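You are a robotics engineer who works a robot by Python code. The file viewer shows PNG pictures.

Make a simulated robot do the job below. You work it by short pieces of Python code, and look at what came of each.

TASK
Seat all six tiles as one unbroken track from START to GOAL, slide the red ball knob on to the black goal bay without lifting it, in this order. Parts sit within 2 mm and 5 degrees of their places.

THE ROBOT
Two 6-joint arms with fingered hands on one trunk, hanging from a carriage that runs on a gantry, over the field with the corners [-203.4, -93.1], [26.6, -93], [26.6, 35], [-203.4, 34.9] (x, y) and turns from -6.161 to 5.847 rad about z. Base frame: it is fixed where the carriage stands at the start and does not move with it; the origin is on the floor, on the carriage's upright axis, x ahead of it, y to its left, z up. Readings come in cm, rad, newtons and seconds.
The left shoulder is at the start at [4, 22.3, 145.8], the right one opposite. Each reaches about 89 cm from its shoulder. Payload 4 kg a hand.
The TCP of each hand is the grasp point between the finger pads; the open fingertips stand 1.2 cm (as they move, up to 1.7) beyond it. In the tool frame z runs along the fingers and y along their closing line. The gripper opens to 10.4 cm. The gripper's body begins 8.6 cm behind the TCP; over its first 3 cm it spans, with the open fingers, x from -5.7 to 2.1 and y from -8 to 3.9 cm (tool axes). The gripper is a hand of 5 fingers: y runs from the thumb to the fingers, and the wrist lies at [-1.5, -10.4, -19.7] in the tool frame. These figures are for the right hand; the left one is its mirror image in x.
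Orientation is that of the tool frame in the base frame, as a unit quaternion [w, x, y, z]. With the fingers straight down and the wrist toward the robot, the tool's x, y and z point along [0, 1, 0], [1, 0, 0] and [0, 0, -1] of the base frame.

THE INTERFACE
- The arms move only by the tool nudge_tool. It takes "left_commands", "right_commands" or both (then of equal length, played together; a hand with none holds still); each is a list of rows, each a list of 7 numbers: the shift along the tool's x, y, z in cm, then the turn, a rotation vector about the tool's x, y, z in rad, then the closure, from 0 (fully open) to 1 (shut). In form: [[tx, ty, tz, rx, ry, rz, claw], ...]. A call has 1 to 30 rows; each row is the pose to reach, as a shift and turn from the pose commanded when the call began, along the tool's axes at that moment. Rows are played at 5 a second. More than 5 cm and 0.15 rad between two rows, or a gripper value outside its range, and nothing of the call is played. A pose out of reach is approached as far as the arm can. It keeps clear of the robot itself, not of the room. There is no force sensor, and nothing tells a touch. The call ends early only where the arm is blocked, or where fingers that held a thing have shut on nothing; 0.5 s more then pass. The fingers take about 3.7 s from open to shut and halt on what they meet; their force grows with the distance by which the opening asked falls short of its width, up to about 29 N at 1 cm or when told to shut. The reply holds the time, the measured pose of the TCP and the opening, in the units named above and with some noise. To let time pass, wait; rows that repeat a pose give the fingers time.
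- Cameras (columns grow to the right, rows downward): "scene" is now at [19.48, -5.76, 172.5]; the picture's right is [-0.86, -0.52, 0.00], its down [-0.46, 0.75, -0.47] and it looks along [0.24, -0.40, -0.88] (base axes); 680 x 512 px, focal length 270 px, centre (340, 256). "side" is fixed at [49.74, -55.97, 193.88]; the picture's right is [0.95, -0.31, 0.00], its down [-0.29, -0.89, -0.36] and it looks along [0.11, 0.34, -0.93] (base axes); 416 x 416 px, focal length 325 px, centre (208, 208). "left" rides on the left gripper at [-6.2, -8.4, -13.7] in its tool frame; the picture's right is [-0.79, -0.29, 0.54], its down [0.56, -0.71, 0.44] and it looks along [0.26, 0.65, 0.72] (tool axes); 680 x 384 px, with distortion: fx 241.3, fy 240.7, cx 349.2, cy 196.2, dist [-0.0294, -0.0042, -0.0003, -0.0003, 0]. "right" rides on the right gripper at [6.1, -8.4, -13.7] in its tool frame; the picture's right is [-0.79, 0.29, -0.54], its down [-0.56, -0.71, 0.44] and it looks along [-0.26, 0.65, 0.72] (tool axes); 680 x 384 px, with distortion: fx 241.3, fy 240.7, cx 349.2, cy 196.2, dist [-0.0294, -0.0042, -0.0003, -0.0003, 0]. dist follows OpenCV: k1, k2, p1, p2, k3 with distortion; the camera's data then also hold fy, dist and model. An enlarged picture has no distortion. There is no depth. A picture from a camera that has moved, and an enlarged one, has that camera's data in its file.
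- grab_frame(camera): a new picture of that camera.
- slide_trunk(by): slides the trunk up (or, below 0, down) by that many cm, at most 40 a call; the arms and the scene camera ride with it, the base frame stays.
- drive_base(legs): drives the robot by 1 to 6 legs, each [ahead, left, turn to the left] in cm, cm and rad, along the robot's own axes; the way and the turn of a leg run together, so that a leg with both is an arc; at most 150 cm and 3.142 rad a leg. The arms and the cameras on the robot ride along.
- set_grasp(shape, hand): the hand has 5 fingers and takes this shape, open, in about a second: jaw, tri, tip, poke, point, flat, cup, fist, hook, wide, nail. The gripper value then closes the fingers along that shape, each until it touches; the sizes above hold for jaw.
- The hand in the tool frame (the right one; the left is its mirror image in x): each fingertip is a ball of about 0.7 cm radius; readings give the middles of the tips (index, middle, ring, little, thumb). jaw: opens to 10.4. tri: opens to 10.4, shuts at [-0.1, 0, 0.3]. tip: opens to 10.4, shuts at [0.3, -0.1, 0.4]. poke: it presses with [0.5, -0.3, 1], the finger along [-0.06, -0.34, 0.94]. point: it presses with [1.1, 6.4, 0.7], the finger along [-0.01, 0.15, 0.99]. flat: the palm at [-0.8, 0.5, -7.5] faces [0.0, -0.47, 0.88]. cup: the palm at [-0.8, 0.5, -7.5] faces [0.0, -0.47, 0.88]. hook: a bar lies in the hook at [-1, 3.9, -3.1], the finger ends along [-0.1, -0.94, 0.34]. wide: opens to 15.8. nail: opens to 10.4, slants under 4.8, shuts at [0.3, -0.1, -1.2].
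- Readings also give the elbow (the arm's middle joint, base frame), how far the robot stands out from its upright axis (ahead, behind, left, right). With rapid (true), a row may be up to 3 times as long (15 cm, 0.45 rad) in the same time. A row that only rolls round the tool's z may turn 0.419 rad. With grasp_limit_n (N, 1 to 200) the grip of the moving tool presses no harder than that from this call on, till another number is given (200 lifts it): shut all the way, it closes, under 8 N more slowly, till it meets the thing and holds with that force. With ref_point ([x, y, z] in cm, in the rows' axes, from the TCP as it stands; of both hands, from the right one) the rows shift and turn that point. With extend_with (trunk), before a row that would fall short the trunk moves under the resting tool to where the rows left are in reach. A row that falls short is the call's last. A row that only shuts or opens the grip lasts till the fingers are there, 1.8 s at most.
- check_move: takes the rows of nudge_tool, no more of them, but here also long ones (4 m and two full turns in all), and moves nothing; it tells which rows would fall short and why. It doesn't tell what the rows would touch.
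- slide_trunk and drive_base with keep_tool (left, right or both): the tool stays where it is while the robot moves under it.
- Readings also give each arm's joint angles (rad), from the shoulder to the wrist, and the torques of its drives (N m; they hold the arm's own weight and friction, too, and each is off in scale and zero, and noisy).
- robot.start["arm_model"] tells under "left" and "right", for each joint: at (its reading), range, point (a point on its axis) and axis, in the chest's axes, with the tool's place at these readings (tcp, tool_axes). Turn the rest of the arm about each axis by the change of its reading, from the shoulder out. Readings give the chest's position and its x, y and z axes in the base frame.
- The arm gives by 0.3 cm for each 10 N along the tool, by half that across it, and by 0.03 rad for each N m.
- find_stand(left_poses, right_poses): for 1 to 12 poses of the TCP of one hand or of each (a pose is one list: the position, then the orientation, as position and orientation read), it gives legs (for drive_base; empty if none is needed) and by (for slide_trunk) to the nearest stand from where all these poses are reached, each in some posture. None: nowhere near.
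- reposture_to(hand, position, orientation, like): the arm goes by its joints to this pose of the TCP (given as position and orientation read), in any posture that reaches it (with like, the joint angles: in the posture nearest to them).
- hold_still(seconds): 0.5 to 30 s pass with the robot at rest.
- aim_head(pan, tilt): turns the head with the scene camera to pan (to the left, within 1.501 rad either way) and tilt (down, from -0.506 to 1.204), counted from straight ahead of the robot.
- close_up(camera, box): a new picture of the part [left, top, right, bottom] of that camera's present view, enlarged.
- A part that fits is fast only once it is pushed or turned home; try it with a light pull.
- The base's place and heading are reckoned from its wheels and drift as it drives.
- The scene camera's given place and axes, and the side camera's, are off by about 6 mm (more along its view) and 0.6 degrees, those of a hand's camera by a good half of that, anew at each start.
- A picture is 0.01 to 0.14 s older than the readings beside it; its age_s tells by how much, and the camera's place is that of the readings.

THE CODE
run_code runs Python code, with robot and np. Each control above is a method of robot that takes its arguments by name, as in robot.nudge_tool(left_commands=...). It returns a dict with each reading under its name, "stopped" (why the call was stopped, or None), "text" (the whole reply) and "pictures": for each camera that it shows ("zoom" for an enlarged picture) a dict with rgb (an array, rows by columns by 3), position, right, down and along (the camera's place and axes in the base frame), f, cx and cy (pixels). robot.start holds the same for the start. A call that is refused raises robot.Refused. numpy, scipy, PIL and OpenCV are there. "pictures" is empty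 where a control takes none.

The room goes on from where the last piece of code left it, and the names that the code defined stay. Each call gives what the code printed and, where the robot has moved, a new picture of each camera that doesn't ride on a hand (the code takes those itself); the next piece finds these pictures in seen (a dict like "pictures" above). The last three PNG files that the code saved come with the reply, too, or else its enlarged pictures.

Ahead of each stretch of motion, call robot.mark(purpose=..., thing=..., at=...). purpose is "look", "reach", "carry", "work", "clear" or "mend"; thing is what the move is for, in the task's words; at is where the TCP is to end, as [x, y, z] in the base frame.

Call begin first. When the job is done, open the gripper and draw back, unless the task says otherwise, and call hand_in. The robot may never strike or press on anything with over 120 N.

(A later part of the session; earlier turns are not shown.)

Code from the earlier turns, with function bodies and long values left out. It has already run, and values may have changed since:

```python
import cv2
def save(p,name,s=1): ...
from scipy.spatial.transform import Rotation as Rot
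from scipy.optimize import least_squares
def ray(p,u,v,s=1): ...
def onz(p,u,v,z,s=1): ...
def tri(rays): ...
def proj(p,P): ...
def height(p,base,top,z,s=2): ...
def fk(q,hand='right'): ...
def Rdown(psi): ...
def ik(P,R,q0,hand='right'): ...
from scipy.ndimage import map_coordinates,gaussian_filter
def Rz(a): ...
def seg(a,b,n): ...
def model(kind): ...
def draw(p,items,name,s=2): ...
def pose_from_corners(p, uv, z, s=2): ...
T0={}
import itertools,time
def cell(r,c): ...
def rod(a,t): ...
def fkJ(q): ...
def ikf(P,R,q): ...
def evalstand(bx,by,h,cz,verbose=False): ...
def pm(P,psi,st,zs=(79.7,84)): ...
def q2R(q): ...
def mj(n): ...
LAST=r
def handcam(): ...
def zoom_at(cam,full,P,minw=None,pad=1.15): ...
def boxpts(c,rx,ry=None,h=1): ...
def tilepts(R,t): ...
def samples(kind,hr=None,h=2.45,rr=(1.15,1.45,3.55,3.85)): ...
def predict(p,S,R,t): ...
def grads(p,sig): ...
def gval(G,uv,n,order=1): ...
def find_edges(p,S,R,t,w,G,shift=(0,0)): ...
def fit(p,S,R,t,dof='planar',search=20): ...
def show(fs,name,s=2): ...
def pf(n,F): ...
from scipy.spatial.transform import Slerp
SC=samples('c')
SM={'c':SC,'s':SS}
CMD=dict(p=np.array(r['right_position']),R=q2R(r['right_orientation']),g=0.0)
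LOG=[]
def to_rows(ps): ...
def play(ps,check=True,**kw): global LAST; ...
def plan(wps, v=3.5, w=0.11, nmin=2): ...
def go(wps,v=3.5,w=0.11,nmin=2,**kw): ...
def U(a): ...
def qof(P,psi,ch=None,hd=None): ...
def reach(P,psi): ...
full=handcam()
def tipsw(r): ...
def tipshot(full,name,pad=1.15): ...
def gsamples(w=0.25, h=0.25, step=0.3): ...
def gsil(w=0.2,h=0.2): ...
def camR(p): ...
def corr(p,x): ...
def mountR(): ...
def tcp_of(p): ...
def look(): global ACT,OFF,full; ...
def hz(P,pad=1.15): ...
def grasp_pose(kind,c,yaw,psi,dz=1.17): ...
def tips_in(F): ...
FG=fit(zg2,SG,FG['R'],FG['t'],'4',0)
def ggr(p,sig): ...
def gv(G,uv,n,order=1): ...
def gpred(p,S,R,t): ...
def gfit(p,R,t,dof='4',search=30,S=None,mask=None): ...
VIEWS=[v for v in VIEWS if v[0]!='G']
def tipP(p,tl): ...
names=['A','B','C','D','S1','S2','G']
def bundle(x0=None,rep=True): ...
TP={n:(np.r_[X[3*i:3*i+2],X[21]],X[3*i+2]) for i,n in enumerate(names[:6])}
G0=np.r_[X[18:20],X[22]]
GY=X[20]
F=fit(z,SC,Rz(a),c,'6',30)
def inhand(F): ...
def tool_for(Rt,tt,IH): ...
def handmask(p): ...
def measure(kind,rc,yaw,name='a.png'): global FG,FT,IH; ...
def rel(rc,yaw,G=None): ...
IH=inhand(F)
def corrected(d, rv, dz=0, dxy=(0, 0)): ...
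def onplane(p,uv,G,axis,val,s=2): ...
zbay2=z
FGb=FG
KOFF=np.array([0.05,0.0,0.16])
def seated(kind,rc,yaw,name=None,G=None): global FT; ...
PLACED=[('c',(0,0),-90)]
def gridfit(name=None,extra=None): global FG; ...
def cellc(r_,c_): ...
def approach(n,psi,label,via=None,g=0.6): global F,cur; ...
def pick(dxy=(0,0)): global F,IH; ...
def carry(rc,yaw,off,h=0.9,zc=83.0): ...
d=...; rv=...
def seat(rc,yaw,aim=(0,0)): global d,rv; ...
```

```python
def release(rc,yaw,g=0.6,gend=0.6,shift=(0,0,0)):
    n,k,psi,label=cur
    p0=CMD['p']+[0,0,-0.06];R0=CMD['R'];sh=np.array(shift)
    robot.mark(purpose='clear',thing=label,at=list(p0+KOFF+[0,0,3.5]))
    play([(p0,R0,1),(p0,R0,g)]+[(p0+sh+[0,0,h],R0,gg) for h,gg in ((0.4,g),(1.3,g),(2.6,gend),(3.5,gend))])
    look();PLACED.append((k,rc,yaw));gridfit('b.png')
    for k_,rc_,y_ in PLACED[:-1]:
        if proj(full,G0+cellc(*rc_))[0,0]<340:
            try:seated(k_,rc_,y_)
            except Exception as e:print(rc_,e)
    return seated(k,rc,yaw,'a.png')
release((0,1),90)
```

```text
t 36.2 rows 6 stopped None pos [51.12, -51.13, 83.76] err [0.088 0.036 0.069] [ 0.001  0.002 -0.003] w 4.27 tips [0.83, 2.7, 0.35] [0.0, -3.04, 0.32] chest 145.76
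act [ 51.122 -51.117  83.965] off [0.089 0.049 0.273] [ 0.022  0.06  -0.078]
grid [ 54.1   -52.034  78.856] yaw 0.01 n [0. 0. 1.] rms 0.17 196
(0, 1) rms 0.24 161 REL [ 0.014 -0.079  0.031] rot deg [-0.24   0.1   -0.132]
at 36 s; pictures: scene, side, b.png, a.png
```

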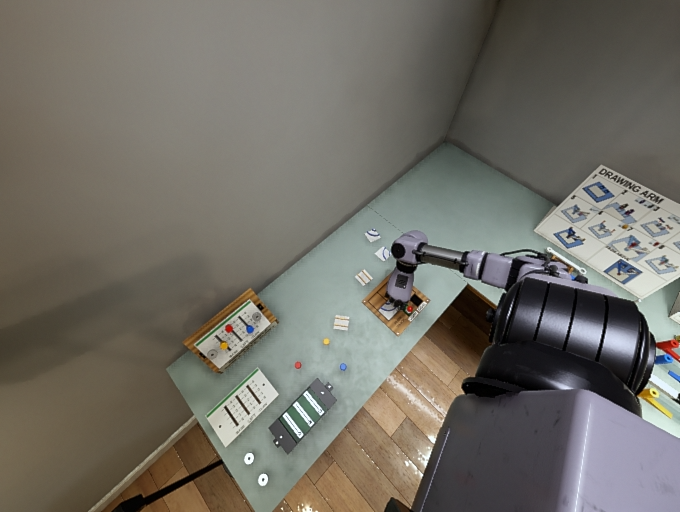

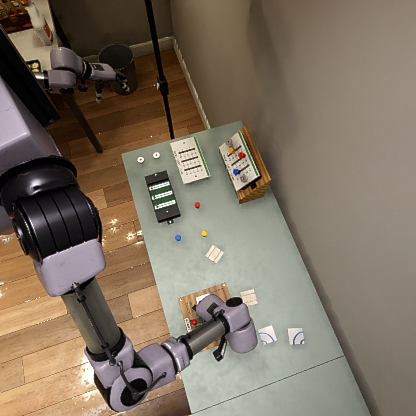

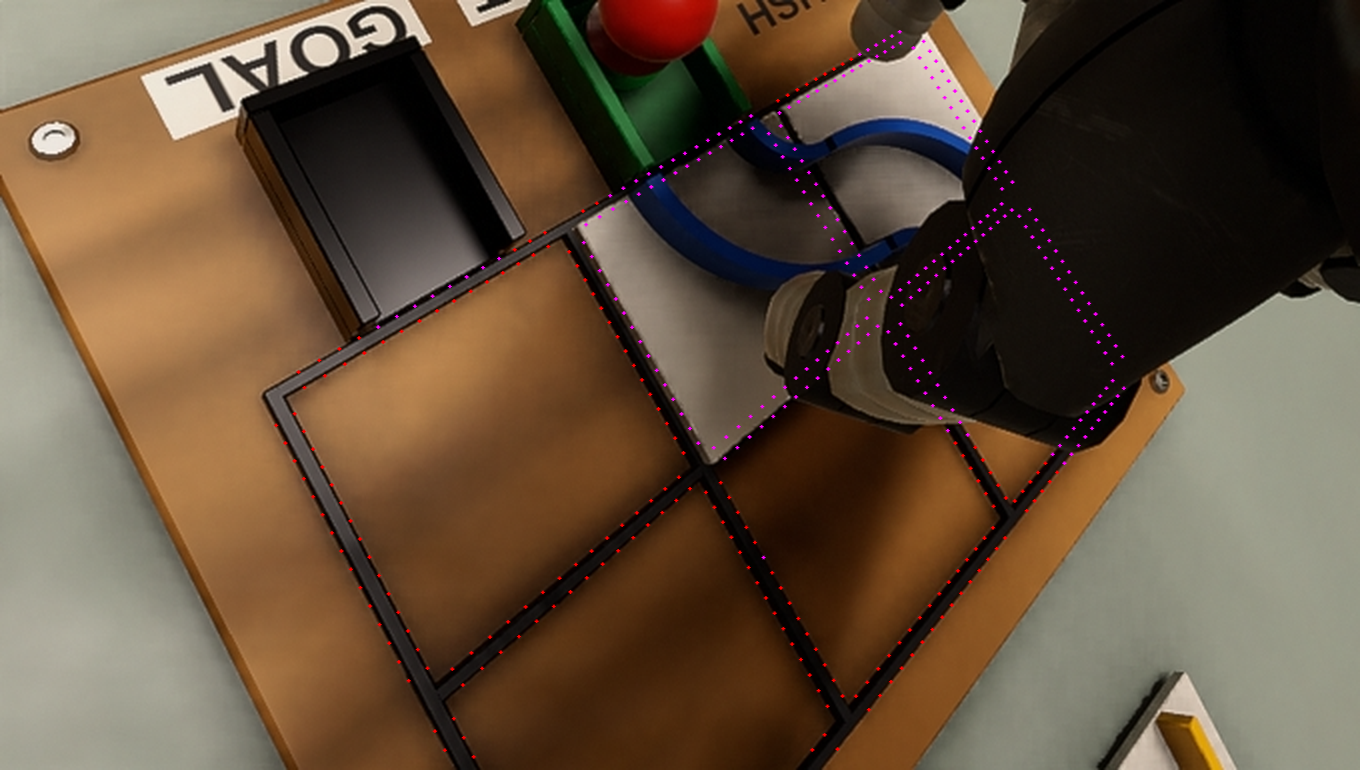

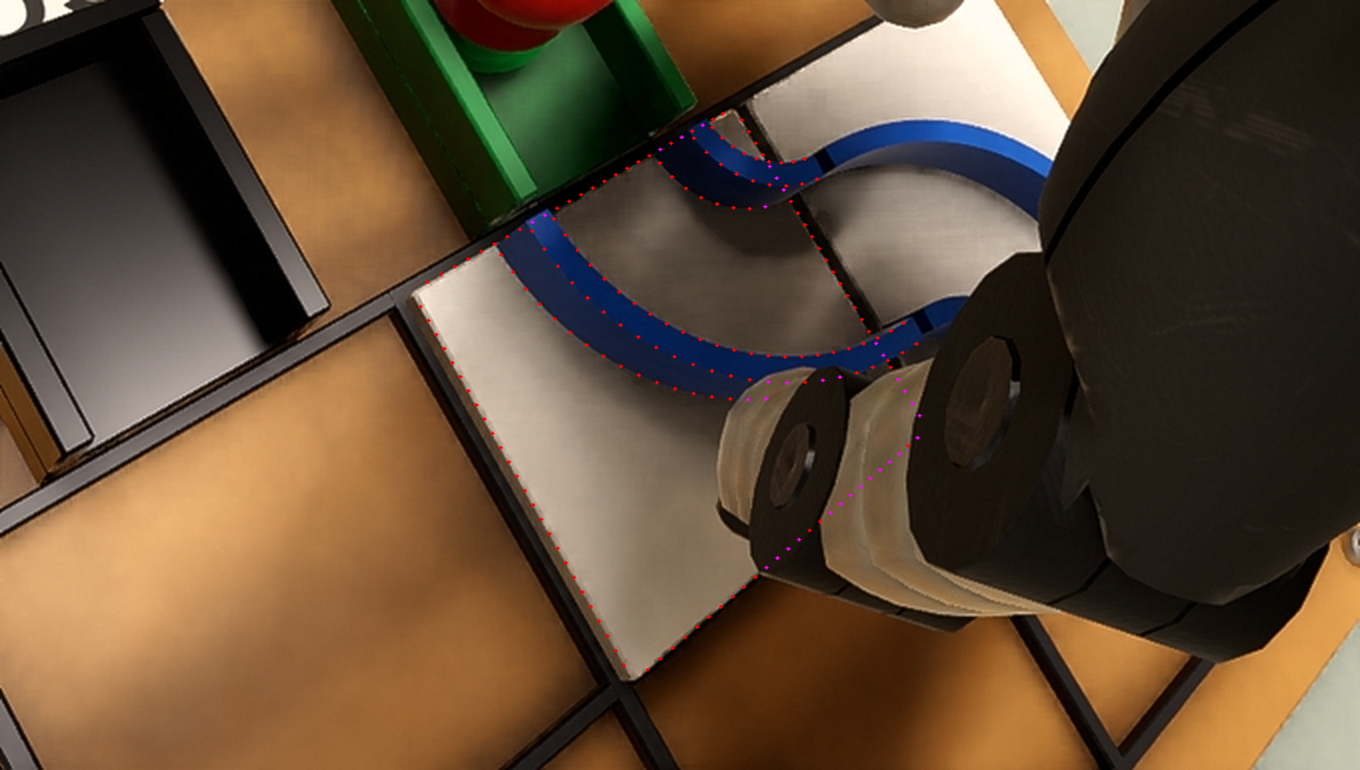

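```python
KOFF=np.array([0.04,0.02,0.15]);PM=np.array([0.35,-0.2,0])
approach('S1',TP['S1'][1]+90-11,'straight tile 1')
```

```text
t 38.7 rows 10 stopped None pos [60.53, -31.93, 81.36] err [ 0.059  0.037 -0.018] [-0.     0.002  0.   ] w 4.27 tips [0.83, 2.7, 0.35] [0.0, -3.04, 0.32] chest 145.77
act [ 60.567 -32.003  81.468] off [ 0.096 -0.036  0.09 ] [0.061 0.1   0.105]
S1 [ 60.28  -32.46   78.733] yaw 37.34 n [0. 0. 1.] rms 0.63 166
tips in tile [[ 0.212  2.999  2.39 ]
 [-0.083 -2.793  2.41 ]] r [2.342 5.89 ]
[-0.037, 0.237, 0.0, 1.457, 0.864, -1.592, -1.841]
at 39 s; pictures: scene, side, a.png
```

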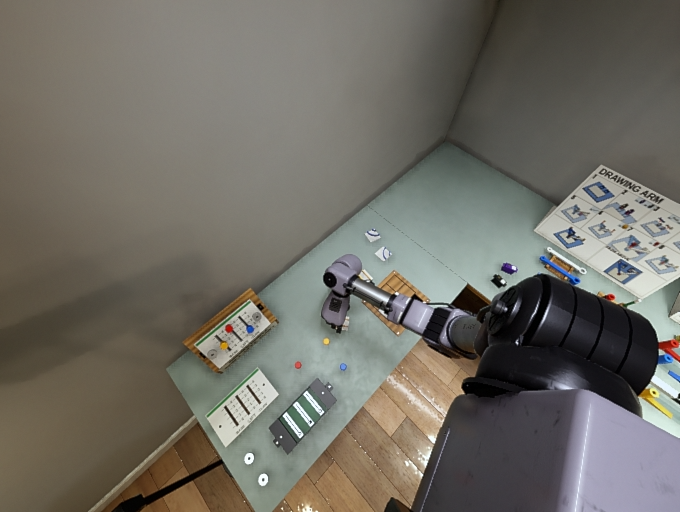

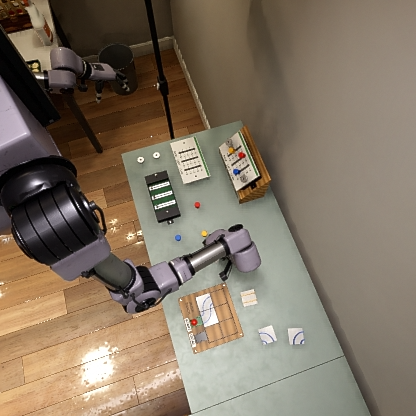

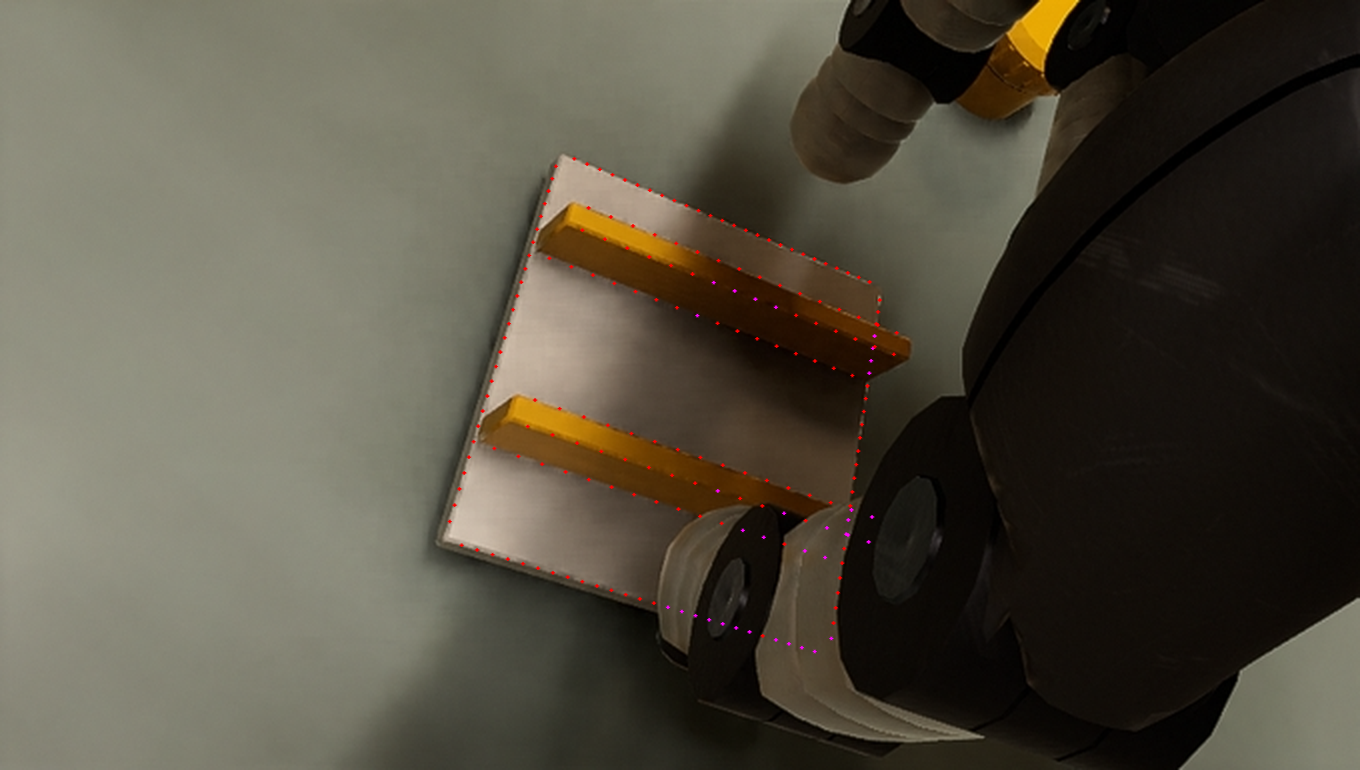

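```python
def pick(dxy=(0,0),hh=0.85):
    global F,IH
    n,k,psi,label=cur
    VIEWS.append((n,'right',100+len(LOG),F))
    ti=np.array(LAST['right_fingertips'])[0];ti[2]=0.4;ti=ti@ACT[1].T+ACT[0];h=ti[2]-F['t'][2]
    p=CMD['p']+[dxy[0],dxy[1],hh-h];R=CMD['R']
    play(plan([(p,R,CMD['g'])],v=0.8)+[(p,R,1.0)],grasp_limit_n=8)
    look();z=hz(tilepts(F['R'],F['t']),1.3);F=fit(z,SM[k],F['R'],F['t'],'planar',30);F=fit(z,SM[k],F['R'],F['t'],'4',10);F=fit(z,SM[k],F['R'],F['t'],'6',0);pf(n,F);show(F,'p.png');tips_in(F);IH=inhand(F)
    return F['rms']<0.9 and F['n']>110 and F['R'][2,2]>0.995 and LAST['right_width']>1.2
if pick((0.02,-0.1)): d,rv=carry((0,2),0,(0.25,-0.3))
```

```text
t 41.4 rows 5 stopped None pos [60.6, -32.02, 79.94] err [0.109 0.047 0.053] [-0.002 -0.     0.   ] w 2.28 tips [0.68, 1.71, 0.39] [-0.07, -1.91, 0.31] chest 145.76
act [ 60.621 -32.083  79.97 ] off [ 0.131 -0.016  0.082] [-0.053  0.031  0.001]
S1 [ 60.408 -32.281  78.75 ] yaw 39.53 n [0.006 0.003 1.   ] rms 0.39 124
tips in tile [[ 0.02   1.839  0.827]
 [-0.092 -1.856  0.912]] r [2.566 5.069]
t 45.5 rows 18 stopped None pos [52.27, -57.47, 81.51] err [ 0.141 -0.105  0.188] [0.001 0.002 0.002] w 2.27 tips [0.68, 1.71, 0.39] [0.04, -1.99, 0.35] chest 145.77
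act [ 52.163 -57.273  81.41 ] off [0.033 0.092 0.088] [0.231 0.146 0.18 ]
tile [ 51.853 -57.267  80.18 ] yaw -0.48 n [-0.002 -0.001  1.   ] rms 0.34 133
slip [0.028 0.015 0.01 ] [ 0.137 -0.285  0.754]
grid [ 54.054 -52.072  78.835] yaw -0.46 n [0. 0. 1.] rms 0.55 40
REL [ 0.34  -0.213  0.685] rot deg [ 0.037 -0.1   -0.025]
at 45 s; pictures: scene, side, p.png, a.png, g_a.png
```

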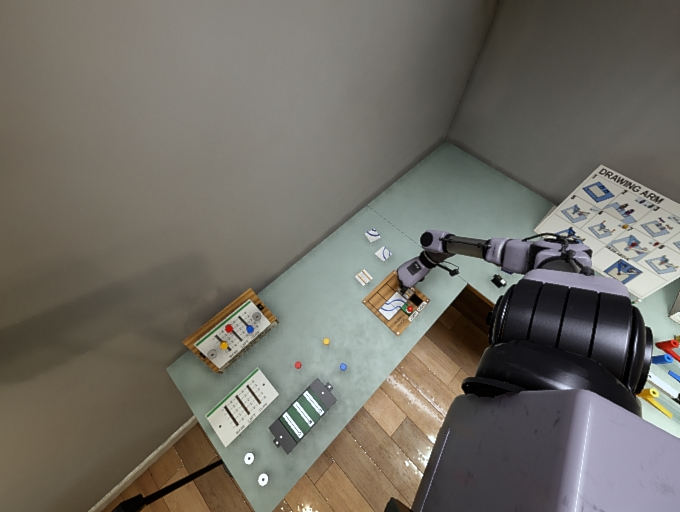

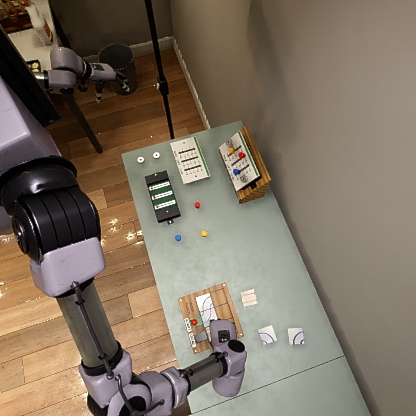

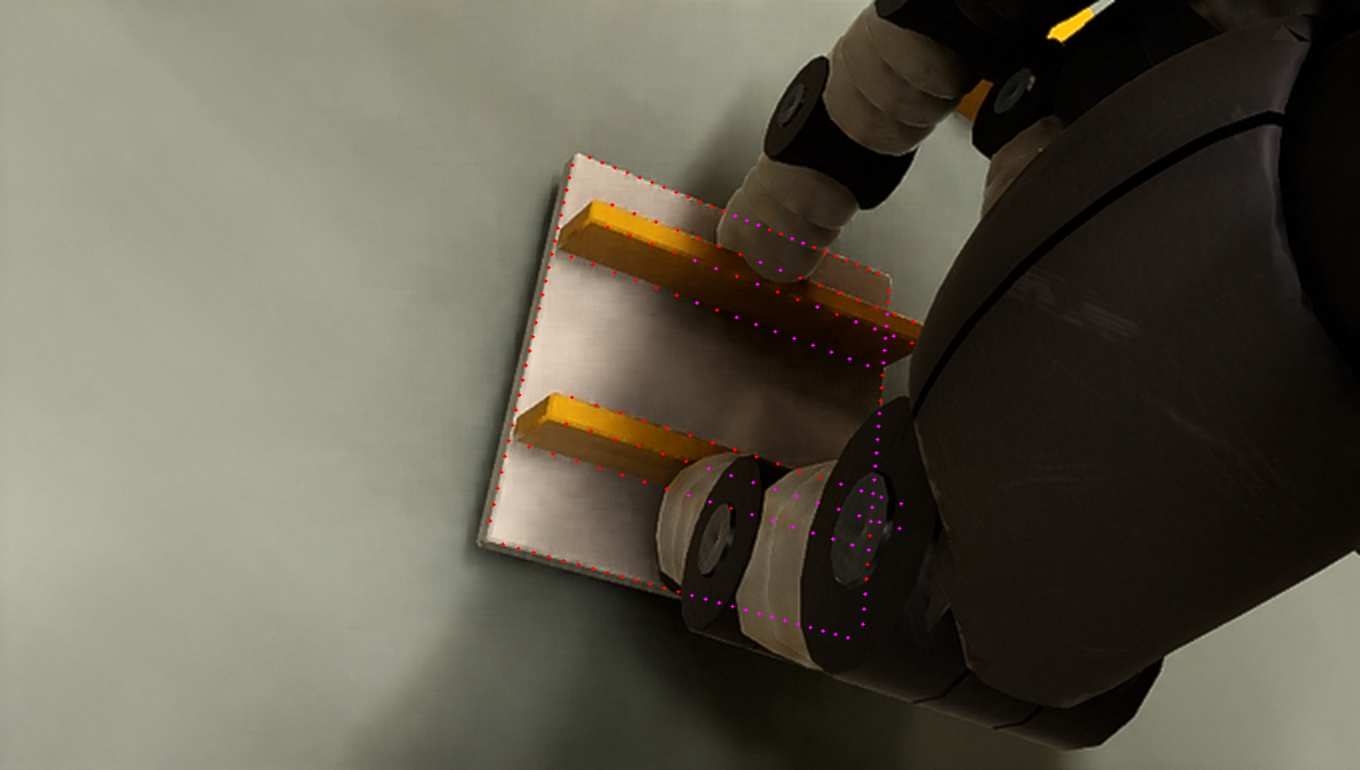

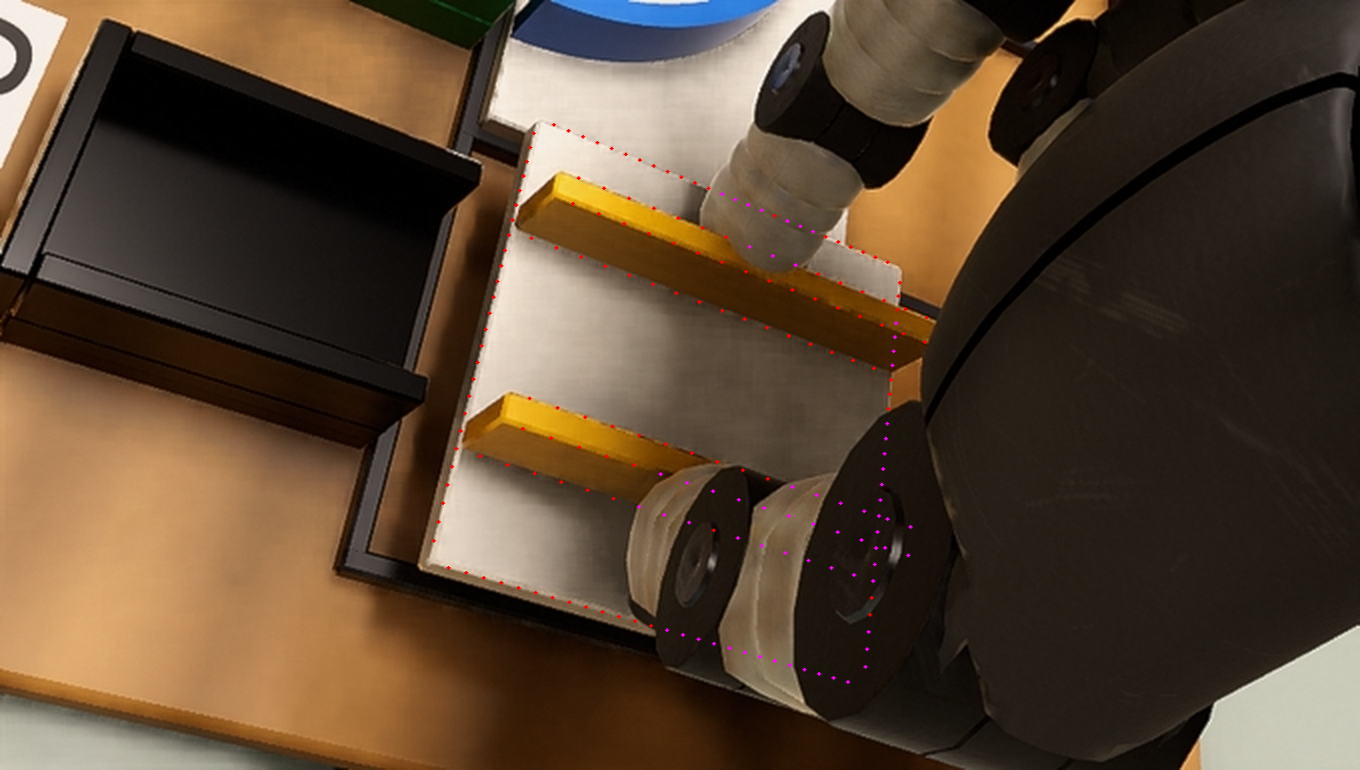

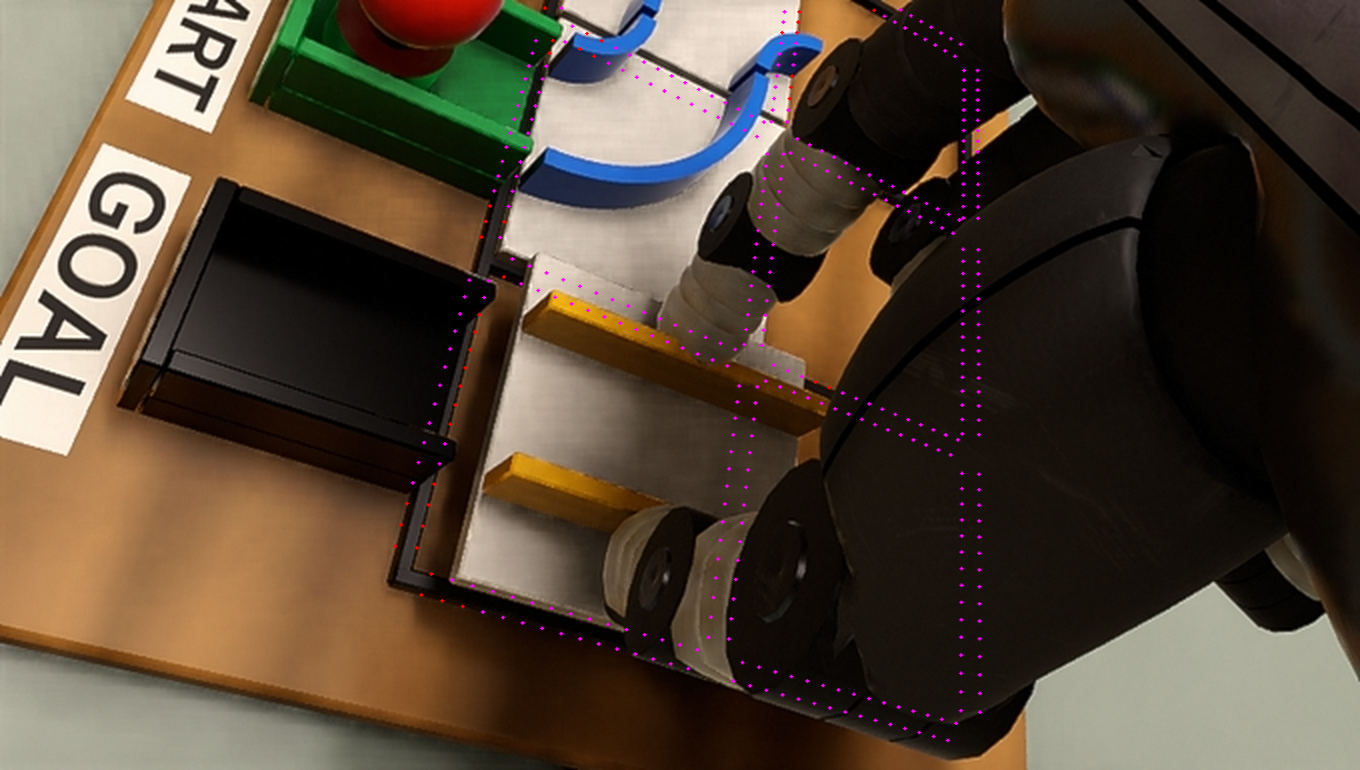

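```python
t=time.time();X2=bundle();print(time.time()-t)
for nm,zz_,pts in (('goal',0,[(186,241),(654,159),(687,236),(220,337)]),('start',0,[(724,147),(1018,96),(755,220)]),('edge',0,[(0,259),(1335,34)]),('bay',1.6,[(293,272),(623,208),(752,511),(429,632),(838,161),(1154,356),(965,429)])):
    print(nm,np.array([onplane(zbay2,q,FGb,2,zz_) for q in pts]))
for nm,zz_,pts in (('goal',0,[(103,143),(191,177),(69,455)]),('start',0,[(126,99),(211,133)]),('bay',0,[(117,407),(410,491),(250,102),(490,201)]),('bay',1.6,[(222,178),(496,283),(455,441)]),('edge',0,[(0,627),(600,748)])):
    print(nm,np.array([onplane(FG['p'],q,FG,2,zz_) for q in pts]))
t_=G0+cellc(0,1);z=hz(tilepts(Rz(90),t_),1.15);Fb=fit(z,SC,Rz(90),t_,'4',20);Fb=fit(z,SC,Fb['R'],Fb['t'],'6',0);pf('B',Fb);show(Fb,'a.png')
print(FT['t']-Fb['t']+[0,5,0]+[0.014,-0.079,0.02])
```

```text
S1 right 0 0.61; S2 right 0 0.39; D right 0 0.45; A right 1 0.3; B scene 2 0.25; C scene 2 0.27; D scene 2 0.37; B side 2 0.51; C side 2 0.39; D side 2 0.35; S2 side 2 0.61; S2 scene 2 0.23; A scene0 2 0.3; A side 2 0.2; S1 scene0 2 0.34; S1 side 2 0.23; B scene0 2 0.21; C scene0 2 0.3; D scene0 2 0.3; S2 scene0 2 0.3; G right 3 0.1; G right 1 0.17; G scene 2 0.24; G side 2 0.21; G scene0 2 0.16; G right 10 0.41; G right 11 0.15; B right 108 0.37; G right 110 0.21; S1 right 114 0.69; 
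[[  45.179  -32.263  -52.541]
 [  56.548  -66.912   33.682]
 [  68.016  -63.396  178.319]
 [  76.798  -66.707 -105.636]
 [  60.273  -32.336   37.005]
 [  66.461  -50.403   -5.55 ]
 [  54.061  -52.093   -0.087]] [78.706 78.667  0.23   0.225] [0.102 0.102 0.004 0.017] [0.046 0.037 0.142]
[[ 0.169 -0.021  0.022 -0.005  0.    -0.   ]
 [ 0.216 -0.506  0.288  0.001  0.004 -0.002]
 [ 0.399 -0.872  0.157 -0.003  0.002 -0.001]
 [-0.562  0.49   0.231 -0.001  0.007  0.003]] [0.056 0.056 0.084 0.002 0.001 0.002]
[[ 0.033  0.014 -0.028 -0.007  0.004  0.004]
 [-0.075 -0.028 -0.105 -0.002 -0.019  0.014]
 [ 0.049  0.026  0.066  0.003  0.007 -0.005]
 [-0.04   0.025 -0.005 -0.001  0.005 -0.009]
 [ 0.057  0.014 -0.074 -0.006  0.009 -0.004]
 [-0.075  0.021  0.04  -0.    -0.007 -0.001]
 [ 0.03   0.016  0.043  0.005 -0.    -0.008]
 [ 0.048 -0.05   0.061  0.001  0.004  0.008]]
3.1533303260803223
goal [[-10.545  -7.087   0.   ]
 [-10.549  -2.892   0.   ]
 [ -9.341  -2.906   0.   ]
 [ -9.355  -7.088   0.   ]]
start [[-10.545  -2.081   0.   ]
 [-10.54    2.141   0.   ]
 [ -9.357  -2.109   0.   ]]
edge [[-10.704  -8.298   0.   ]
 [-10.693   9.086   0.   ]]
bay [[-9.092 -6.334  1.6  ]
 [-9.081 -3.647  1.6  ]
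 [-5.147 -3.676  1.6  ]
 [-5.163 -6.325  1.6  ]
 [-9.147 -1.311  1.6  ]
 [-5.177  1.361  1.6  ]
 [-5.16  -1.328  1.6  ]]
goal [[-10.518  -2.995   0.   ]
 [ -9.334  -2.99    0.   ]
 [ -9.277  -7.14    0.   ]]
start [[-10.517  -2.212   0.   ]
 [ -9.336  -2.203   0.   ]]
bay [[-9.002 -6.408  0.   ]
 [-5.128 -6.322  0.   ]
 [-9.028 -1.454  0.   ]
 [-5.141 -1.412  0.   ]]
bay [[-9.012 -3.733  1.6  ]
 [-5.171 -3.689  1.6  ]
 [-5.163 -6.086  1.6  ]]
edge [[-9.188 -9.162  0.   ]
 [-1.615 -8.946  0.   ]]
B [ 51.574 -52.054  79.334] yaw 89.78 n [0.005 0.003 1.   ] rms 0.23 142
[ 0.294 -0.292  0.866]
at 45 s; pictures: a.png
```

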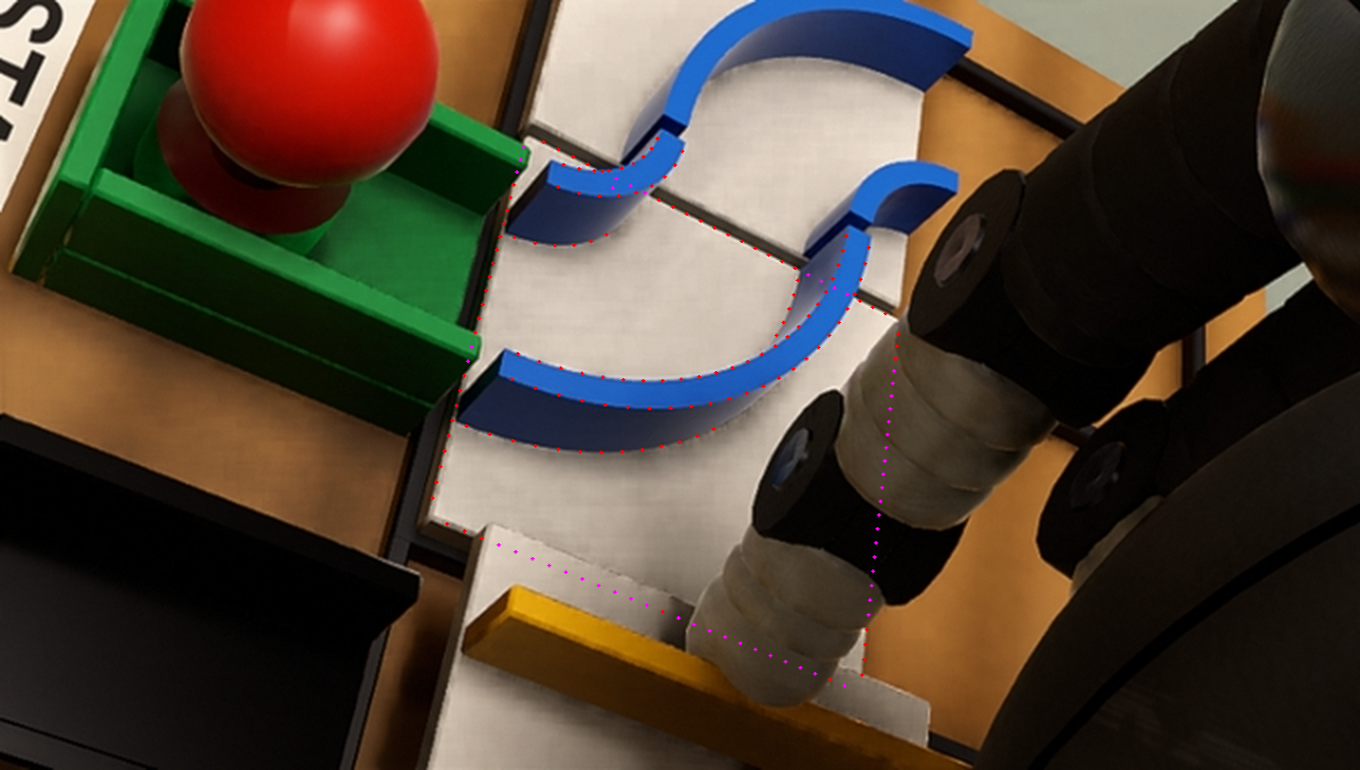

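```python
X=X2;CX=X[25:31].copy();G0=np.r_[X[18:20],78.68];GY=-0.05
for i,n in enumerate(names[:6]):TP[n]=(np.r_[X[3*i:3*i+2],X[21]],X[3*i+2])
ex=[]
for yc in (0,-5):
    for y in np.arange(-1.9,1.91,0.3):
        ex+=[[-10.55,yc+y,.01,0,1,0,0,0,0,3,-1,0],[-9.35,yc+y,.01,0,1,0,0,0,0,3,1,0]]
    for sg in(-1,1):
        for x in np.arange(-10.4,-9.49,0.15): ex.append([x,yc+sg*2.1,.01,1,0,0,0,0,0,3,0,sg])
        for x in np.arange(-8.6,-5.3,0.3): ex.append([x,yc+sg*1.35,0,1,0,0,0,sg*2,0,3,0,sg])
SG=np.vstack([gsil(.24,.2),np.array(ex,float)])
def gridfit(name=None,extra=None,near=None):
    global FG
    P=np.array([[x,y,0] for x in(-10.6,-5,0,5) for y in(-7.5,-2.5,2.5,7.5) if not(x<-10 and y>5)])
    if near is not None:P=P[np.linalg.norm(P-near,axis=1)<11.5]
    P=P+G0;uv=proj(full,P);P=P[(uv[:,0]<410)&(uv[:,0]>20)&(uv[:,1]<400)&(uv[:,1]>0)]
    z=hz(P,1.06);mk=handmask(z)
    for Rt,t in [(Rz(GY),G0+cellc(*rc)) for k,rc,y in PLACED]+([extra] if extra else []):
        cv2.fillConvexPoly(mk,cv2.convexHull(proj(z,boxpts([0,0,-.35],2.53,h=0.35)@Rt.T+t).astype(np.int32)),1)
    FG=gfit(z,Rz(GY),G0,'4',12,mask=mk);pf('grid',FG)
    if name:show(FG,name)
def measure(kind,rc,yaw,name='a.png'):
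    global IH,FT
    Rt,tt=ACT[1]@IH[0],ACT[0]+ACT[1]@IH[1]
    z=hz(tilepts(Rt,tt),1.15);FT=fit(z,SM[kind],Rt,tt,'6',20);FT=fit(z,SM[kind],FT['R'],FT['t'],'6',0);pf('tile',FT);show(FT,name)
    n=inhand(FT);print('slip',n[1]-IH[1],np.degrees(Rot.from_matrix(n[0]@IH[0].T).as_rotvec()));IH=n
    gridfit('g_'+name,(FT['R'],FT['t']),cellc(*rc))
    return rel(rc,yaw)
def seat(rc,yaw,aim=(0,0)):
    global d,rv
    k=cur[1]
    p,R=corrected(d,rv*[.7,.7,1],0.38,aim);p0=CMD['p']
    play([(p0*0.35+p*0.65+[0,0,0.08],R,1),(p,R,1)])
    look();d,rv=measure(k,rc,yaw)
    if np.abs(d[:2]-aim).max()>0.15 or np.abs(rv).max()>0.03:print('not lined up');return
    p,R=corrected(d,rv*[0,0,1],-0.1,aim)
    play([(p+[0,0,0.32],R,1),(p+[0,0,0.12],R,1),(p,R,1)])
    look();d,rv=measure(k,rc,yaw)
look();d,rv=measure('s',(0,2),0)
```

```text
act [ 52.163 -57.273  81.41 ] off [0.033 0.092 0.088] [0.231 0.146 0.18 ]
tile [ 51.929 -57.167  80.012] yaw -0.55 n [-0.012 -0.011  1.   ] rms 0.52 137
slip [-0.051  0.114  0.168] [-0.701 -0.442  0.06 ]
grid [ 54.094 -52.021  78.677] yaw -0.18 n [0. 0. 1.] rms 0.33 150
REL [ 0.352 -0.153  0.675] rot deg [ 0.622 -0.687 -0.36 ]
at 45 s; pictures: a.png, g_a.png
```

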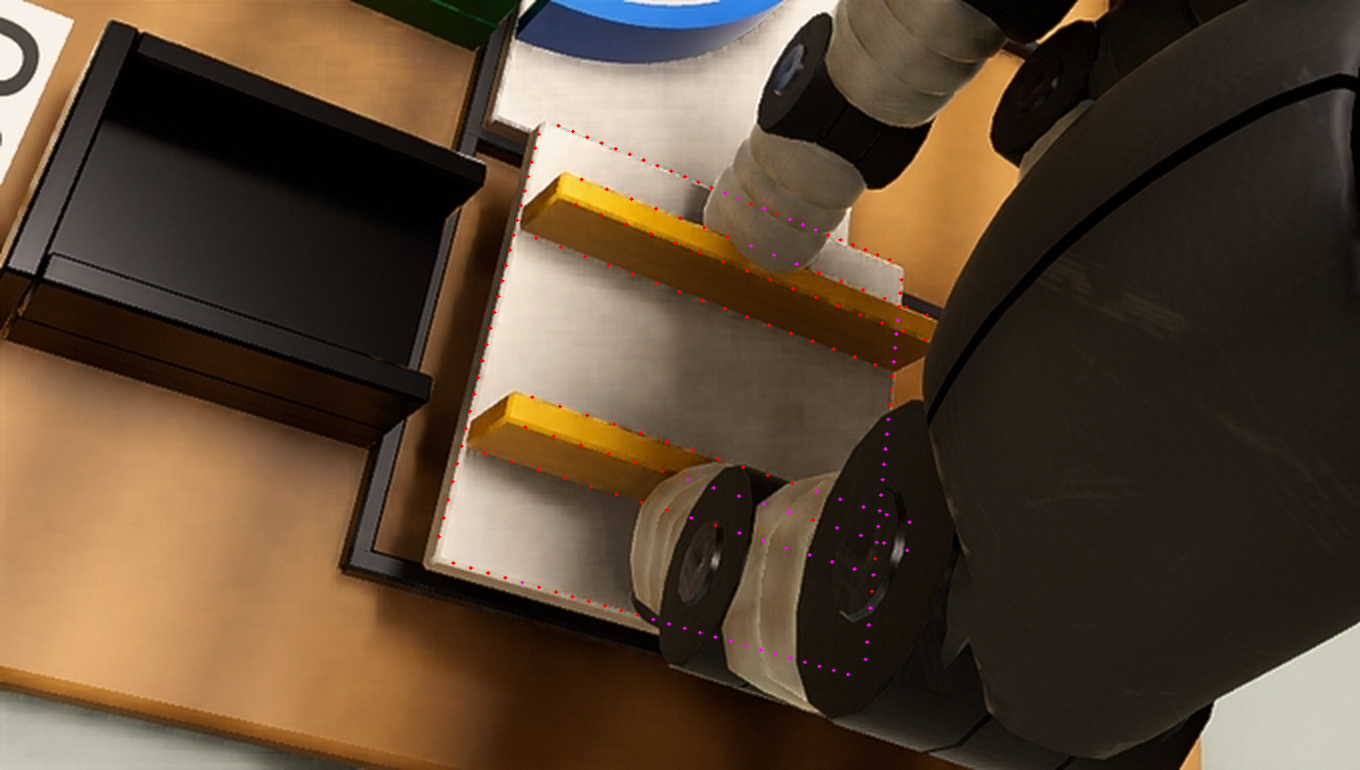

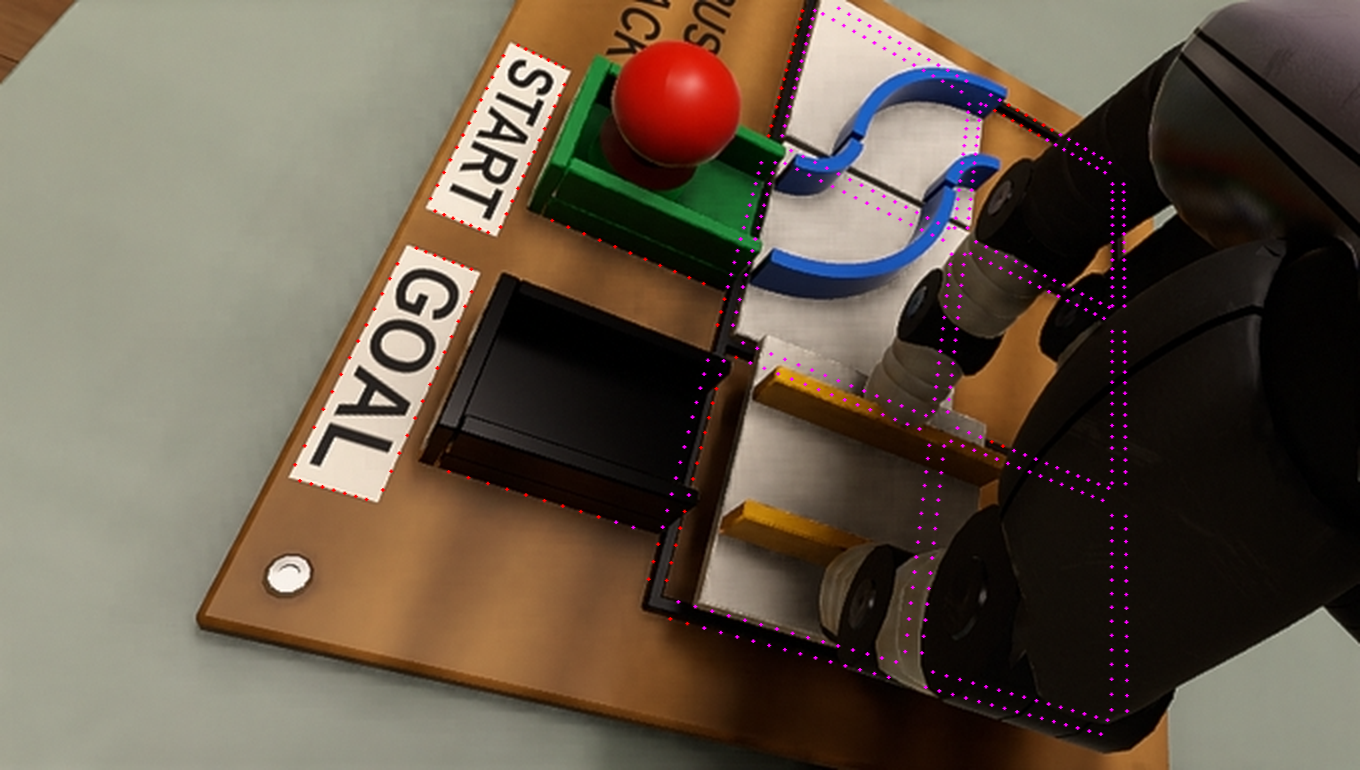

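```python
def fitp(p,S,R,t,zp,sz=0.015,st=0.004,ws=(4,3,2,2),mask=None):
    G=grads(p,0.9);n0=R[:,2].copy()
    for w in ws:
        e,n,ok=find_edges(p,S,R,t,w,G)
        if mask is not None: ok&=map_coordinates(mask,[e[:,1],e[:,0]],order=0)==0
        def f(x):
            r_=Rot.from_rotvec(x[3:]).as_matrix()@R;t_=t+x[:3]
            q=((proj(p,S[ok,:3]@r_.T+t_)-e[ok])*n[ok]).sum(1)
            return np.r_[np.sign(q)*np.sqrt(np.log1p((q/(w/3))**2))*w/3,(t_[2]-zp)/sz,(r_[:2,2]-n0[:2])/st]
        s=least_squares(f,np.zeros(6));R=Rot.from_rotvec(s.x[3:]).as_matrix()@R;t=t+s.x[:3]
    return dict(R=R,t=t,yaw=np.degrees(np.arctan2(R[1,0],R[0,0])),rms=float(np.median(abs(s.fun))*1.48),n=int(ok.sum()),e=e,nn=n,ok=ok,p=p,S=S)
def measure(kind,rc,yaw,name='a.png'):
    global IH,FT
    Rt,tt=ACT[1]@IH[0],ACT[0]+ACT[1]@IH[1]
    z=hz(tilepts(Rt,tt),1.15);F1=fit(z,SM[kind],Rt,tt,'planar',14)
    FT=fitp(z,SM[kind],F1['R'],F1['t'],ACT[0][2]-IHZ,mask=handmask(z));pf('tile',FT);show(FT,name)
    n=inhand(FT);print('slip',n[1]-IH[1],np.degrees(Rot.from_matrix(n[0]@IH[0].T).as_rotvec()));IH=n
    gridfit('g_'+name,(FT['R'],FT['t']),cellc(*rc))
    return rel(rc,yaw)
IH=inhand(F);IHZ=1.24
d,rv=measure('s',(0,2),0)
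t_=G0+cellc(0,1);z=hz(tilepts(Rz(90),t_),1.15);Fb=fit(z,SC,Rz(90),t_,'4',20);pf('B',Fb);print(FT['t']-Fb['t']+[0,5,0]+[0.014,-0.079,0.02],FG['R'].T@(Fb['t']-FG['t'])-cellc(0,1))
```

```text
tile [ 51.867 -57.257  80.168] yaw -0.58 n [ 0.    -0.003  1.   ] rms 0.33 103
slip [0.017 0.028 0.022] [ 0.06  -0.146  0.851]
grid [ 54.094 -52.022  78.678] yaw -0.18 n [0. 0. 1.] rms 0.31 149
REL [ 0.29  -0.242  0.83 ] rot deg [ 0.143  0.018 -0.398]
B [ 51.621 -52.021  79.276] yaw 89.53 n [0. 0. 1.] rms 0.26 142
[ 0.261 -0.315  0.912] [ 0.027 -0.007 -0.062]
at 45 s; pictures: a.png, g_a.png
```

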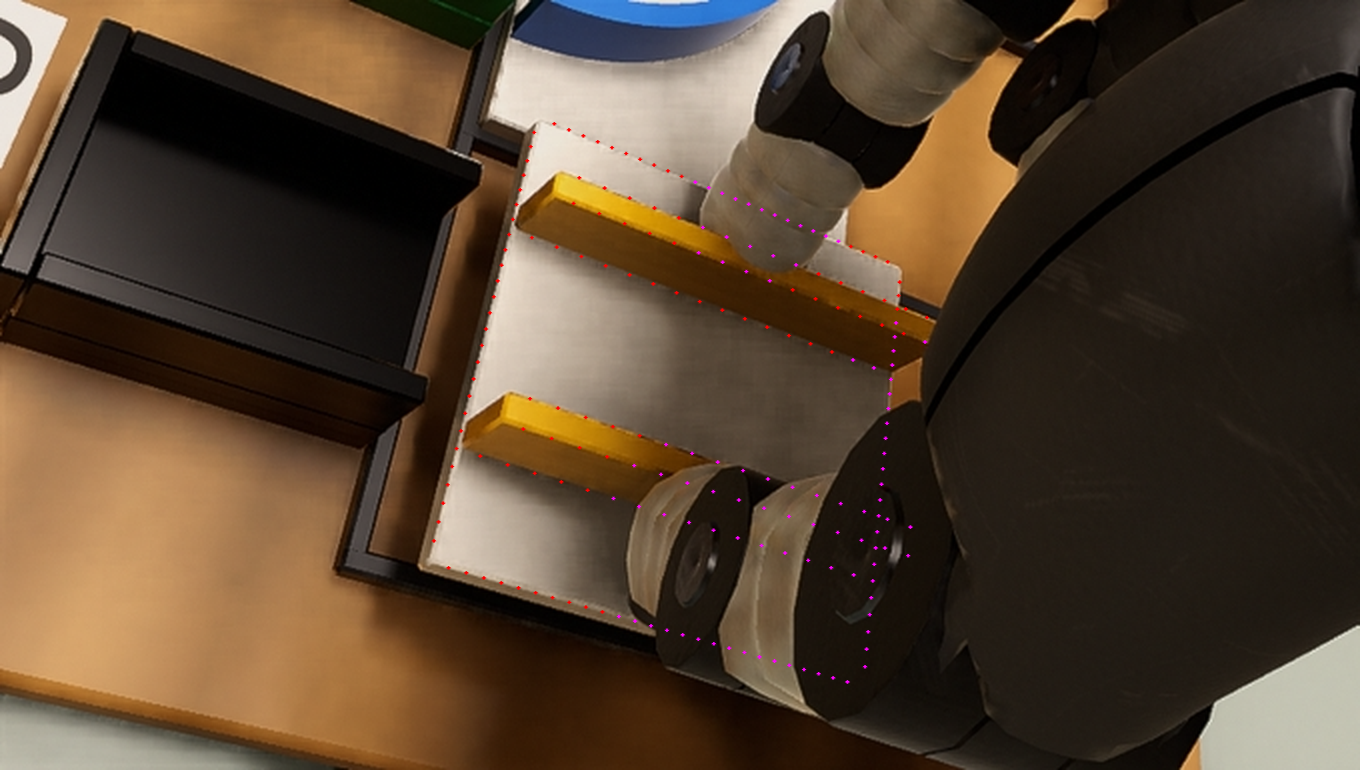

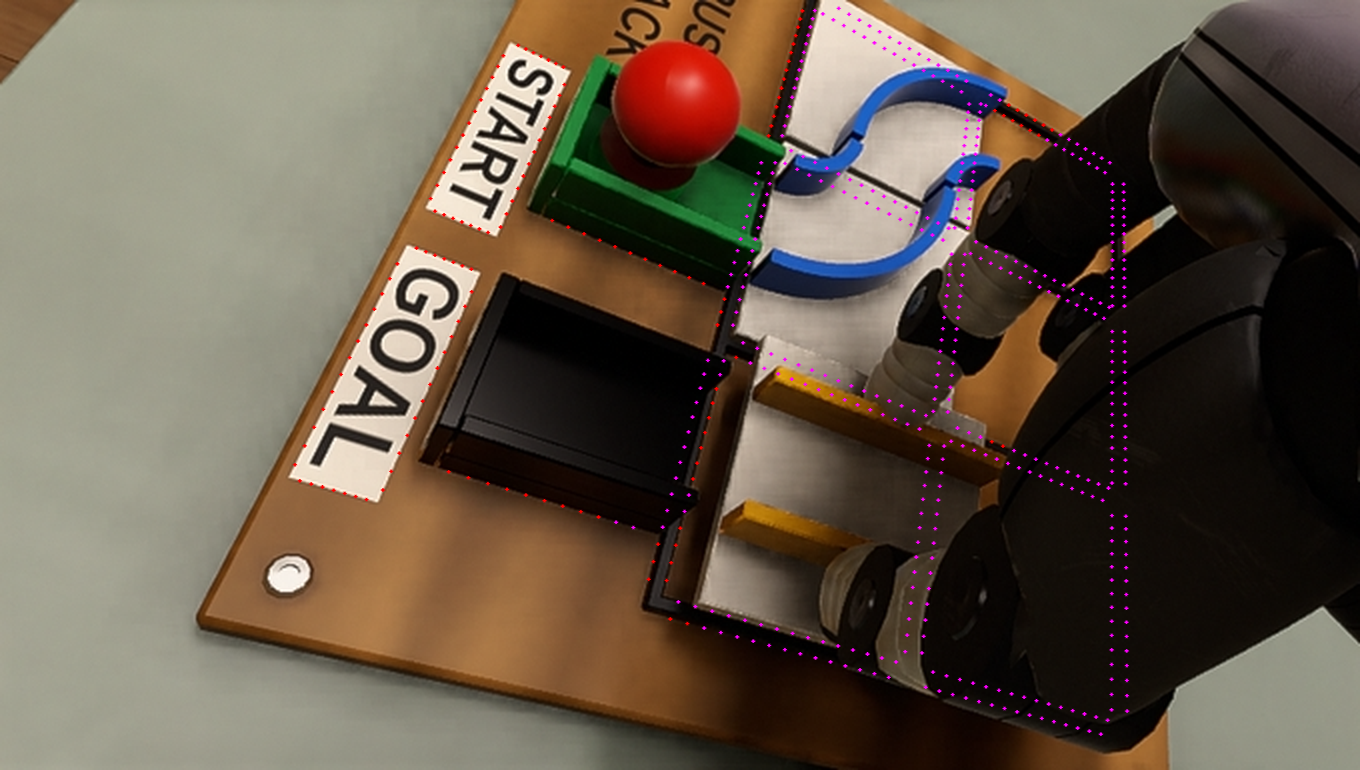

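```python
seat((0,2),0,(0.0,-0.02))
t_=G0+cellc(0,1);z=hz(tilepts(Rz(90),t_),1.15);Fb=fit(z,SC,Rz(90),t_,'4',20);print(FT['t']-Fb['t']+[0,5,0],FG['R'].T@(Fb['t']-FG['t'])-cellc(0,1))
z=hz(boxpts(FG['t']+[-4.5,-4.5,0.3],1.2,3,h=1.2),1.05);save(z,'c.png',2)
```

```text
t 46.2 rows 2 stopped None pos [52.04, -56.97, 81.08] err [0.201 0.169 0.207] [ 0.005  0.002 -0.003] w 2.33 tips [0.68, 1.71, 0.39] [0.2, -1.99, 0.31] chest 145.77
act [ 51.775 -57.032  81.088] off [-0.064  0.107  0.215] [ 0.274  0.053 -0.109]
tile [ 51.398 -57.028  79.845] yaw -3.75 n [-0.003 -0.     1.   ] rms 0.31 99
slip [ 0.08  -0.029 -0.001] [ 0.071 -0.106  3.276]
grid [ 54.001 -52.092  78.745] yaw -0.10 n [0. 0. 1.] rms 0.32 137
REL [-0.094  0.059  0.44 ] rot deg [ 0.007 -0.174 -3.648]
not lined up
[-0.125  0.075  0.493] [ 0.022 -0.015 -0.052]
at 46 s; pictures: scene, side, a.png, g_a.png, c.png
```

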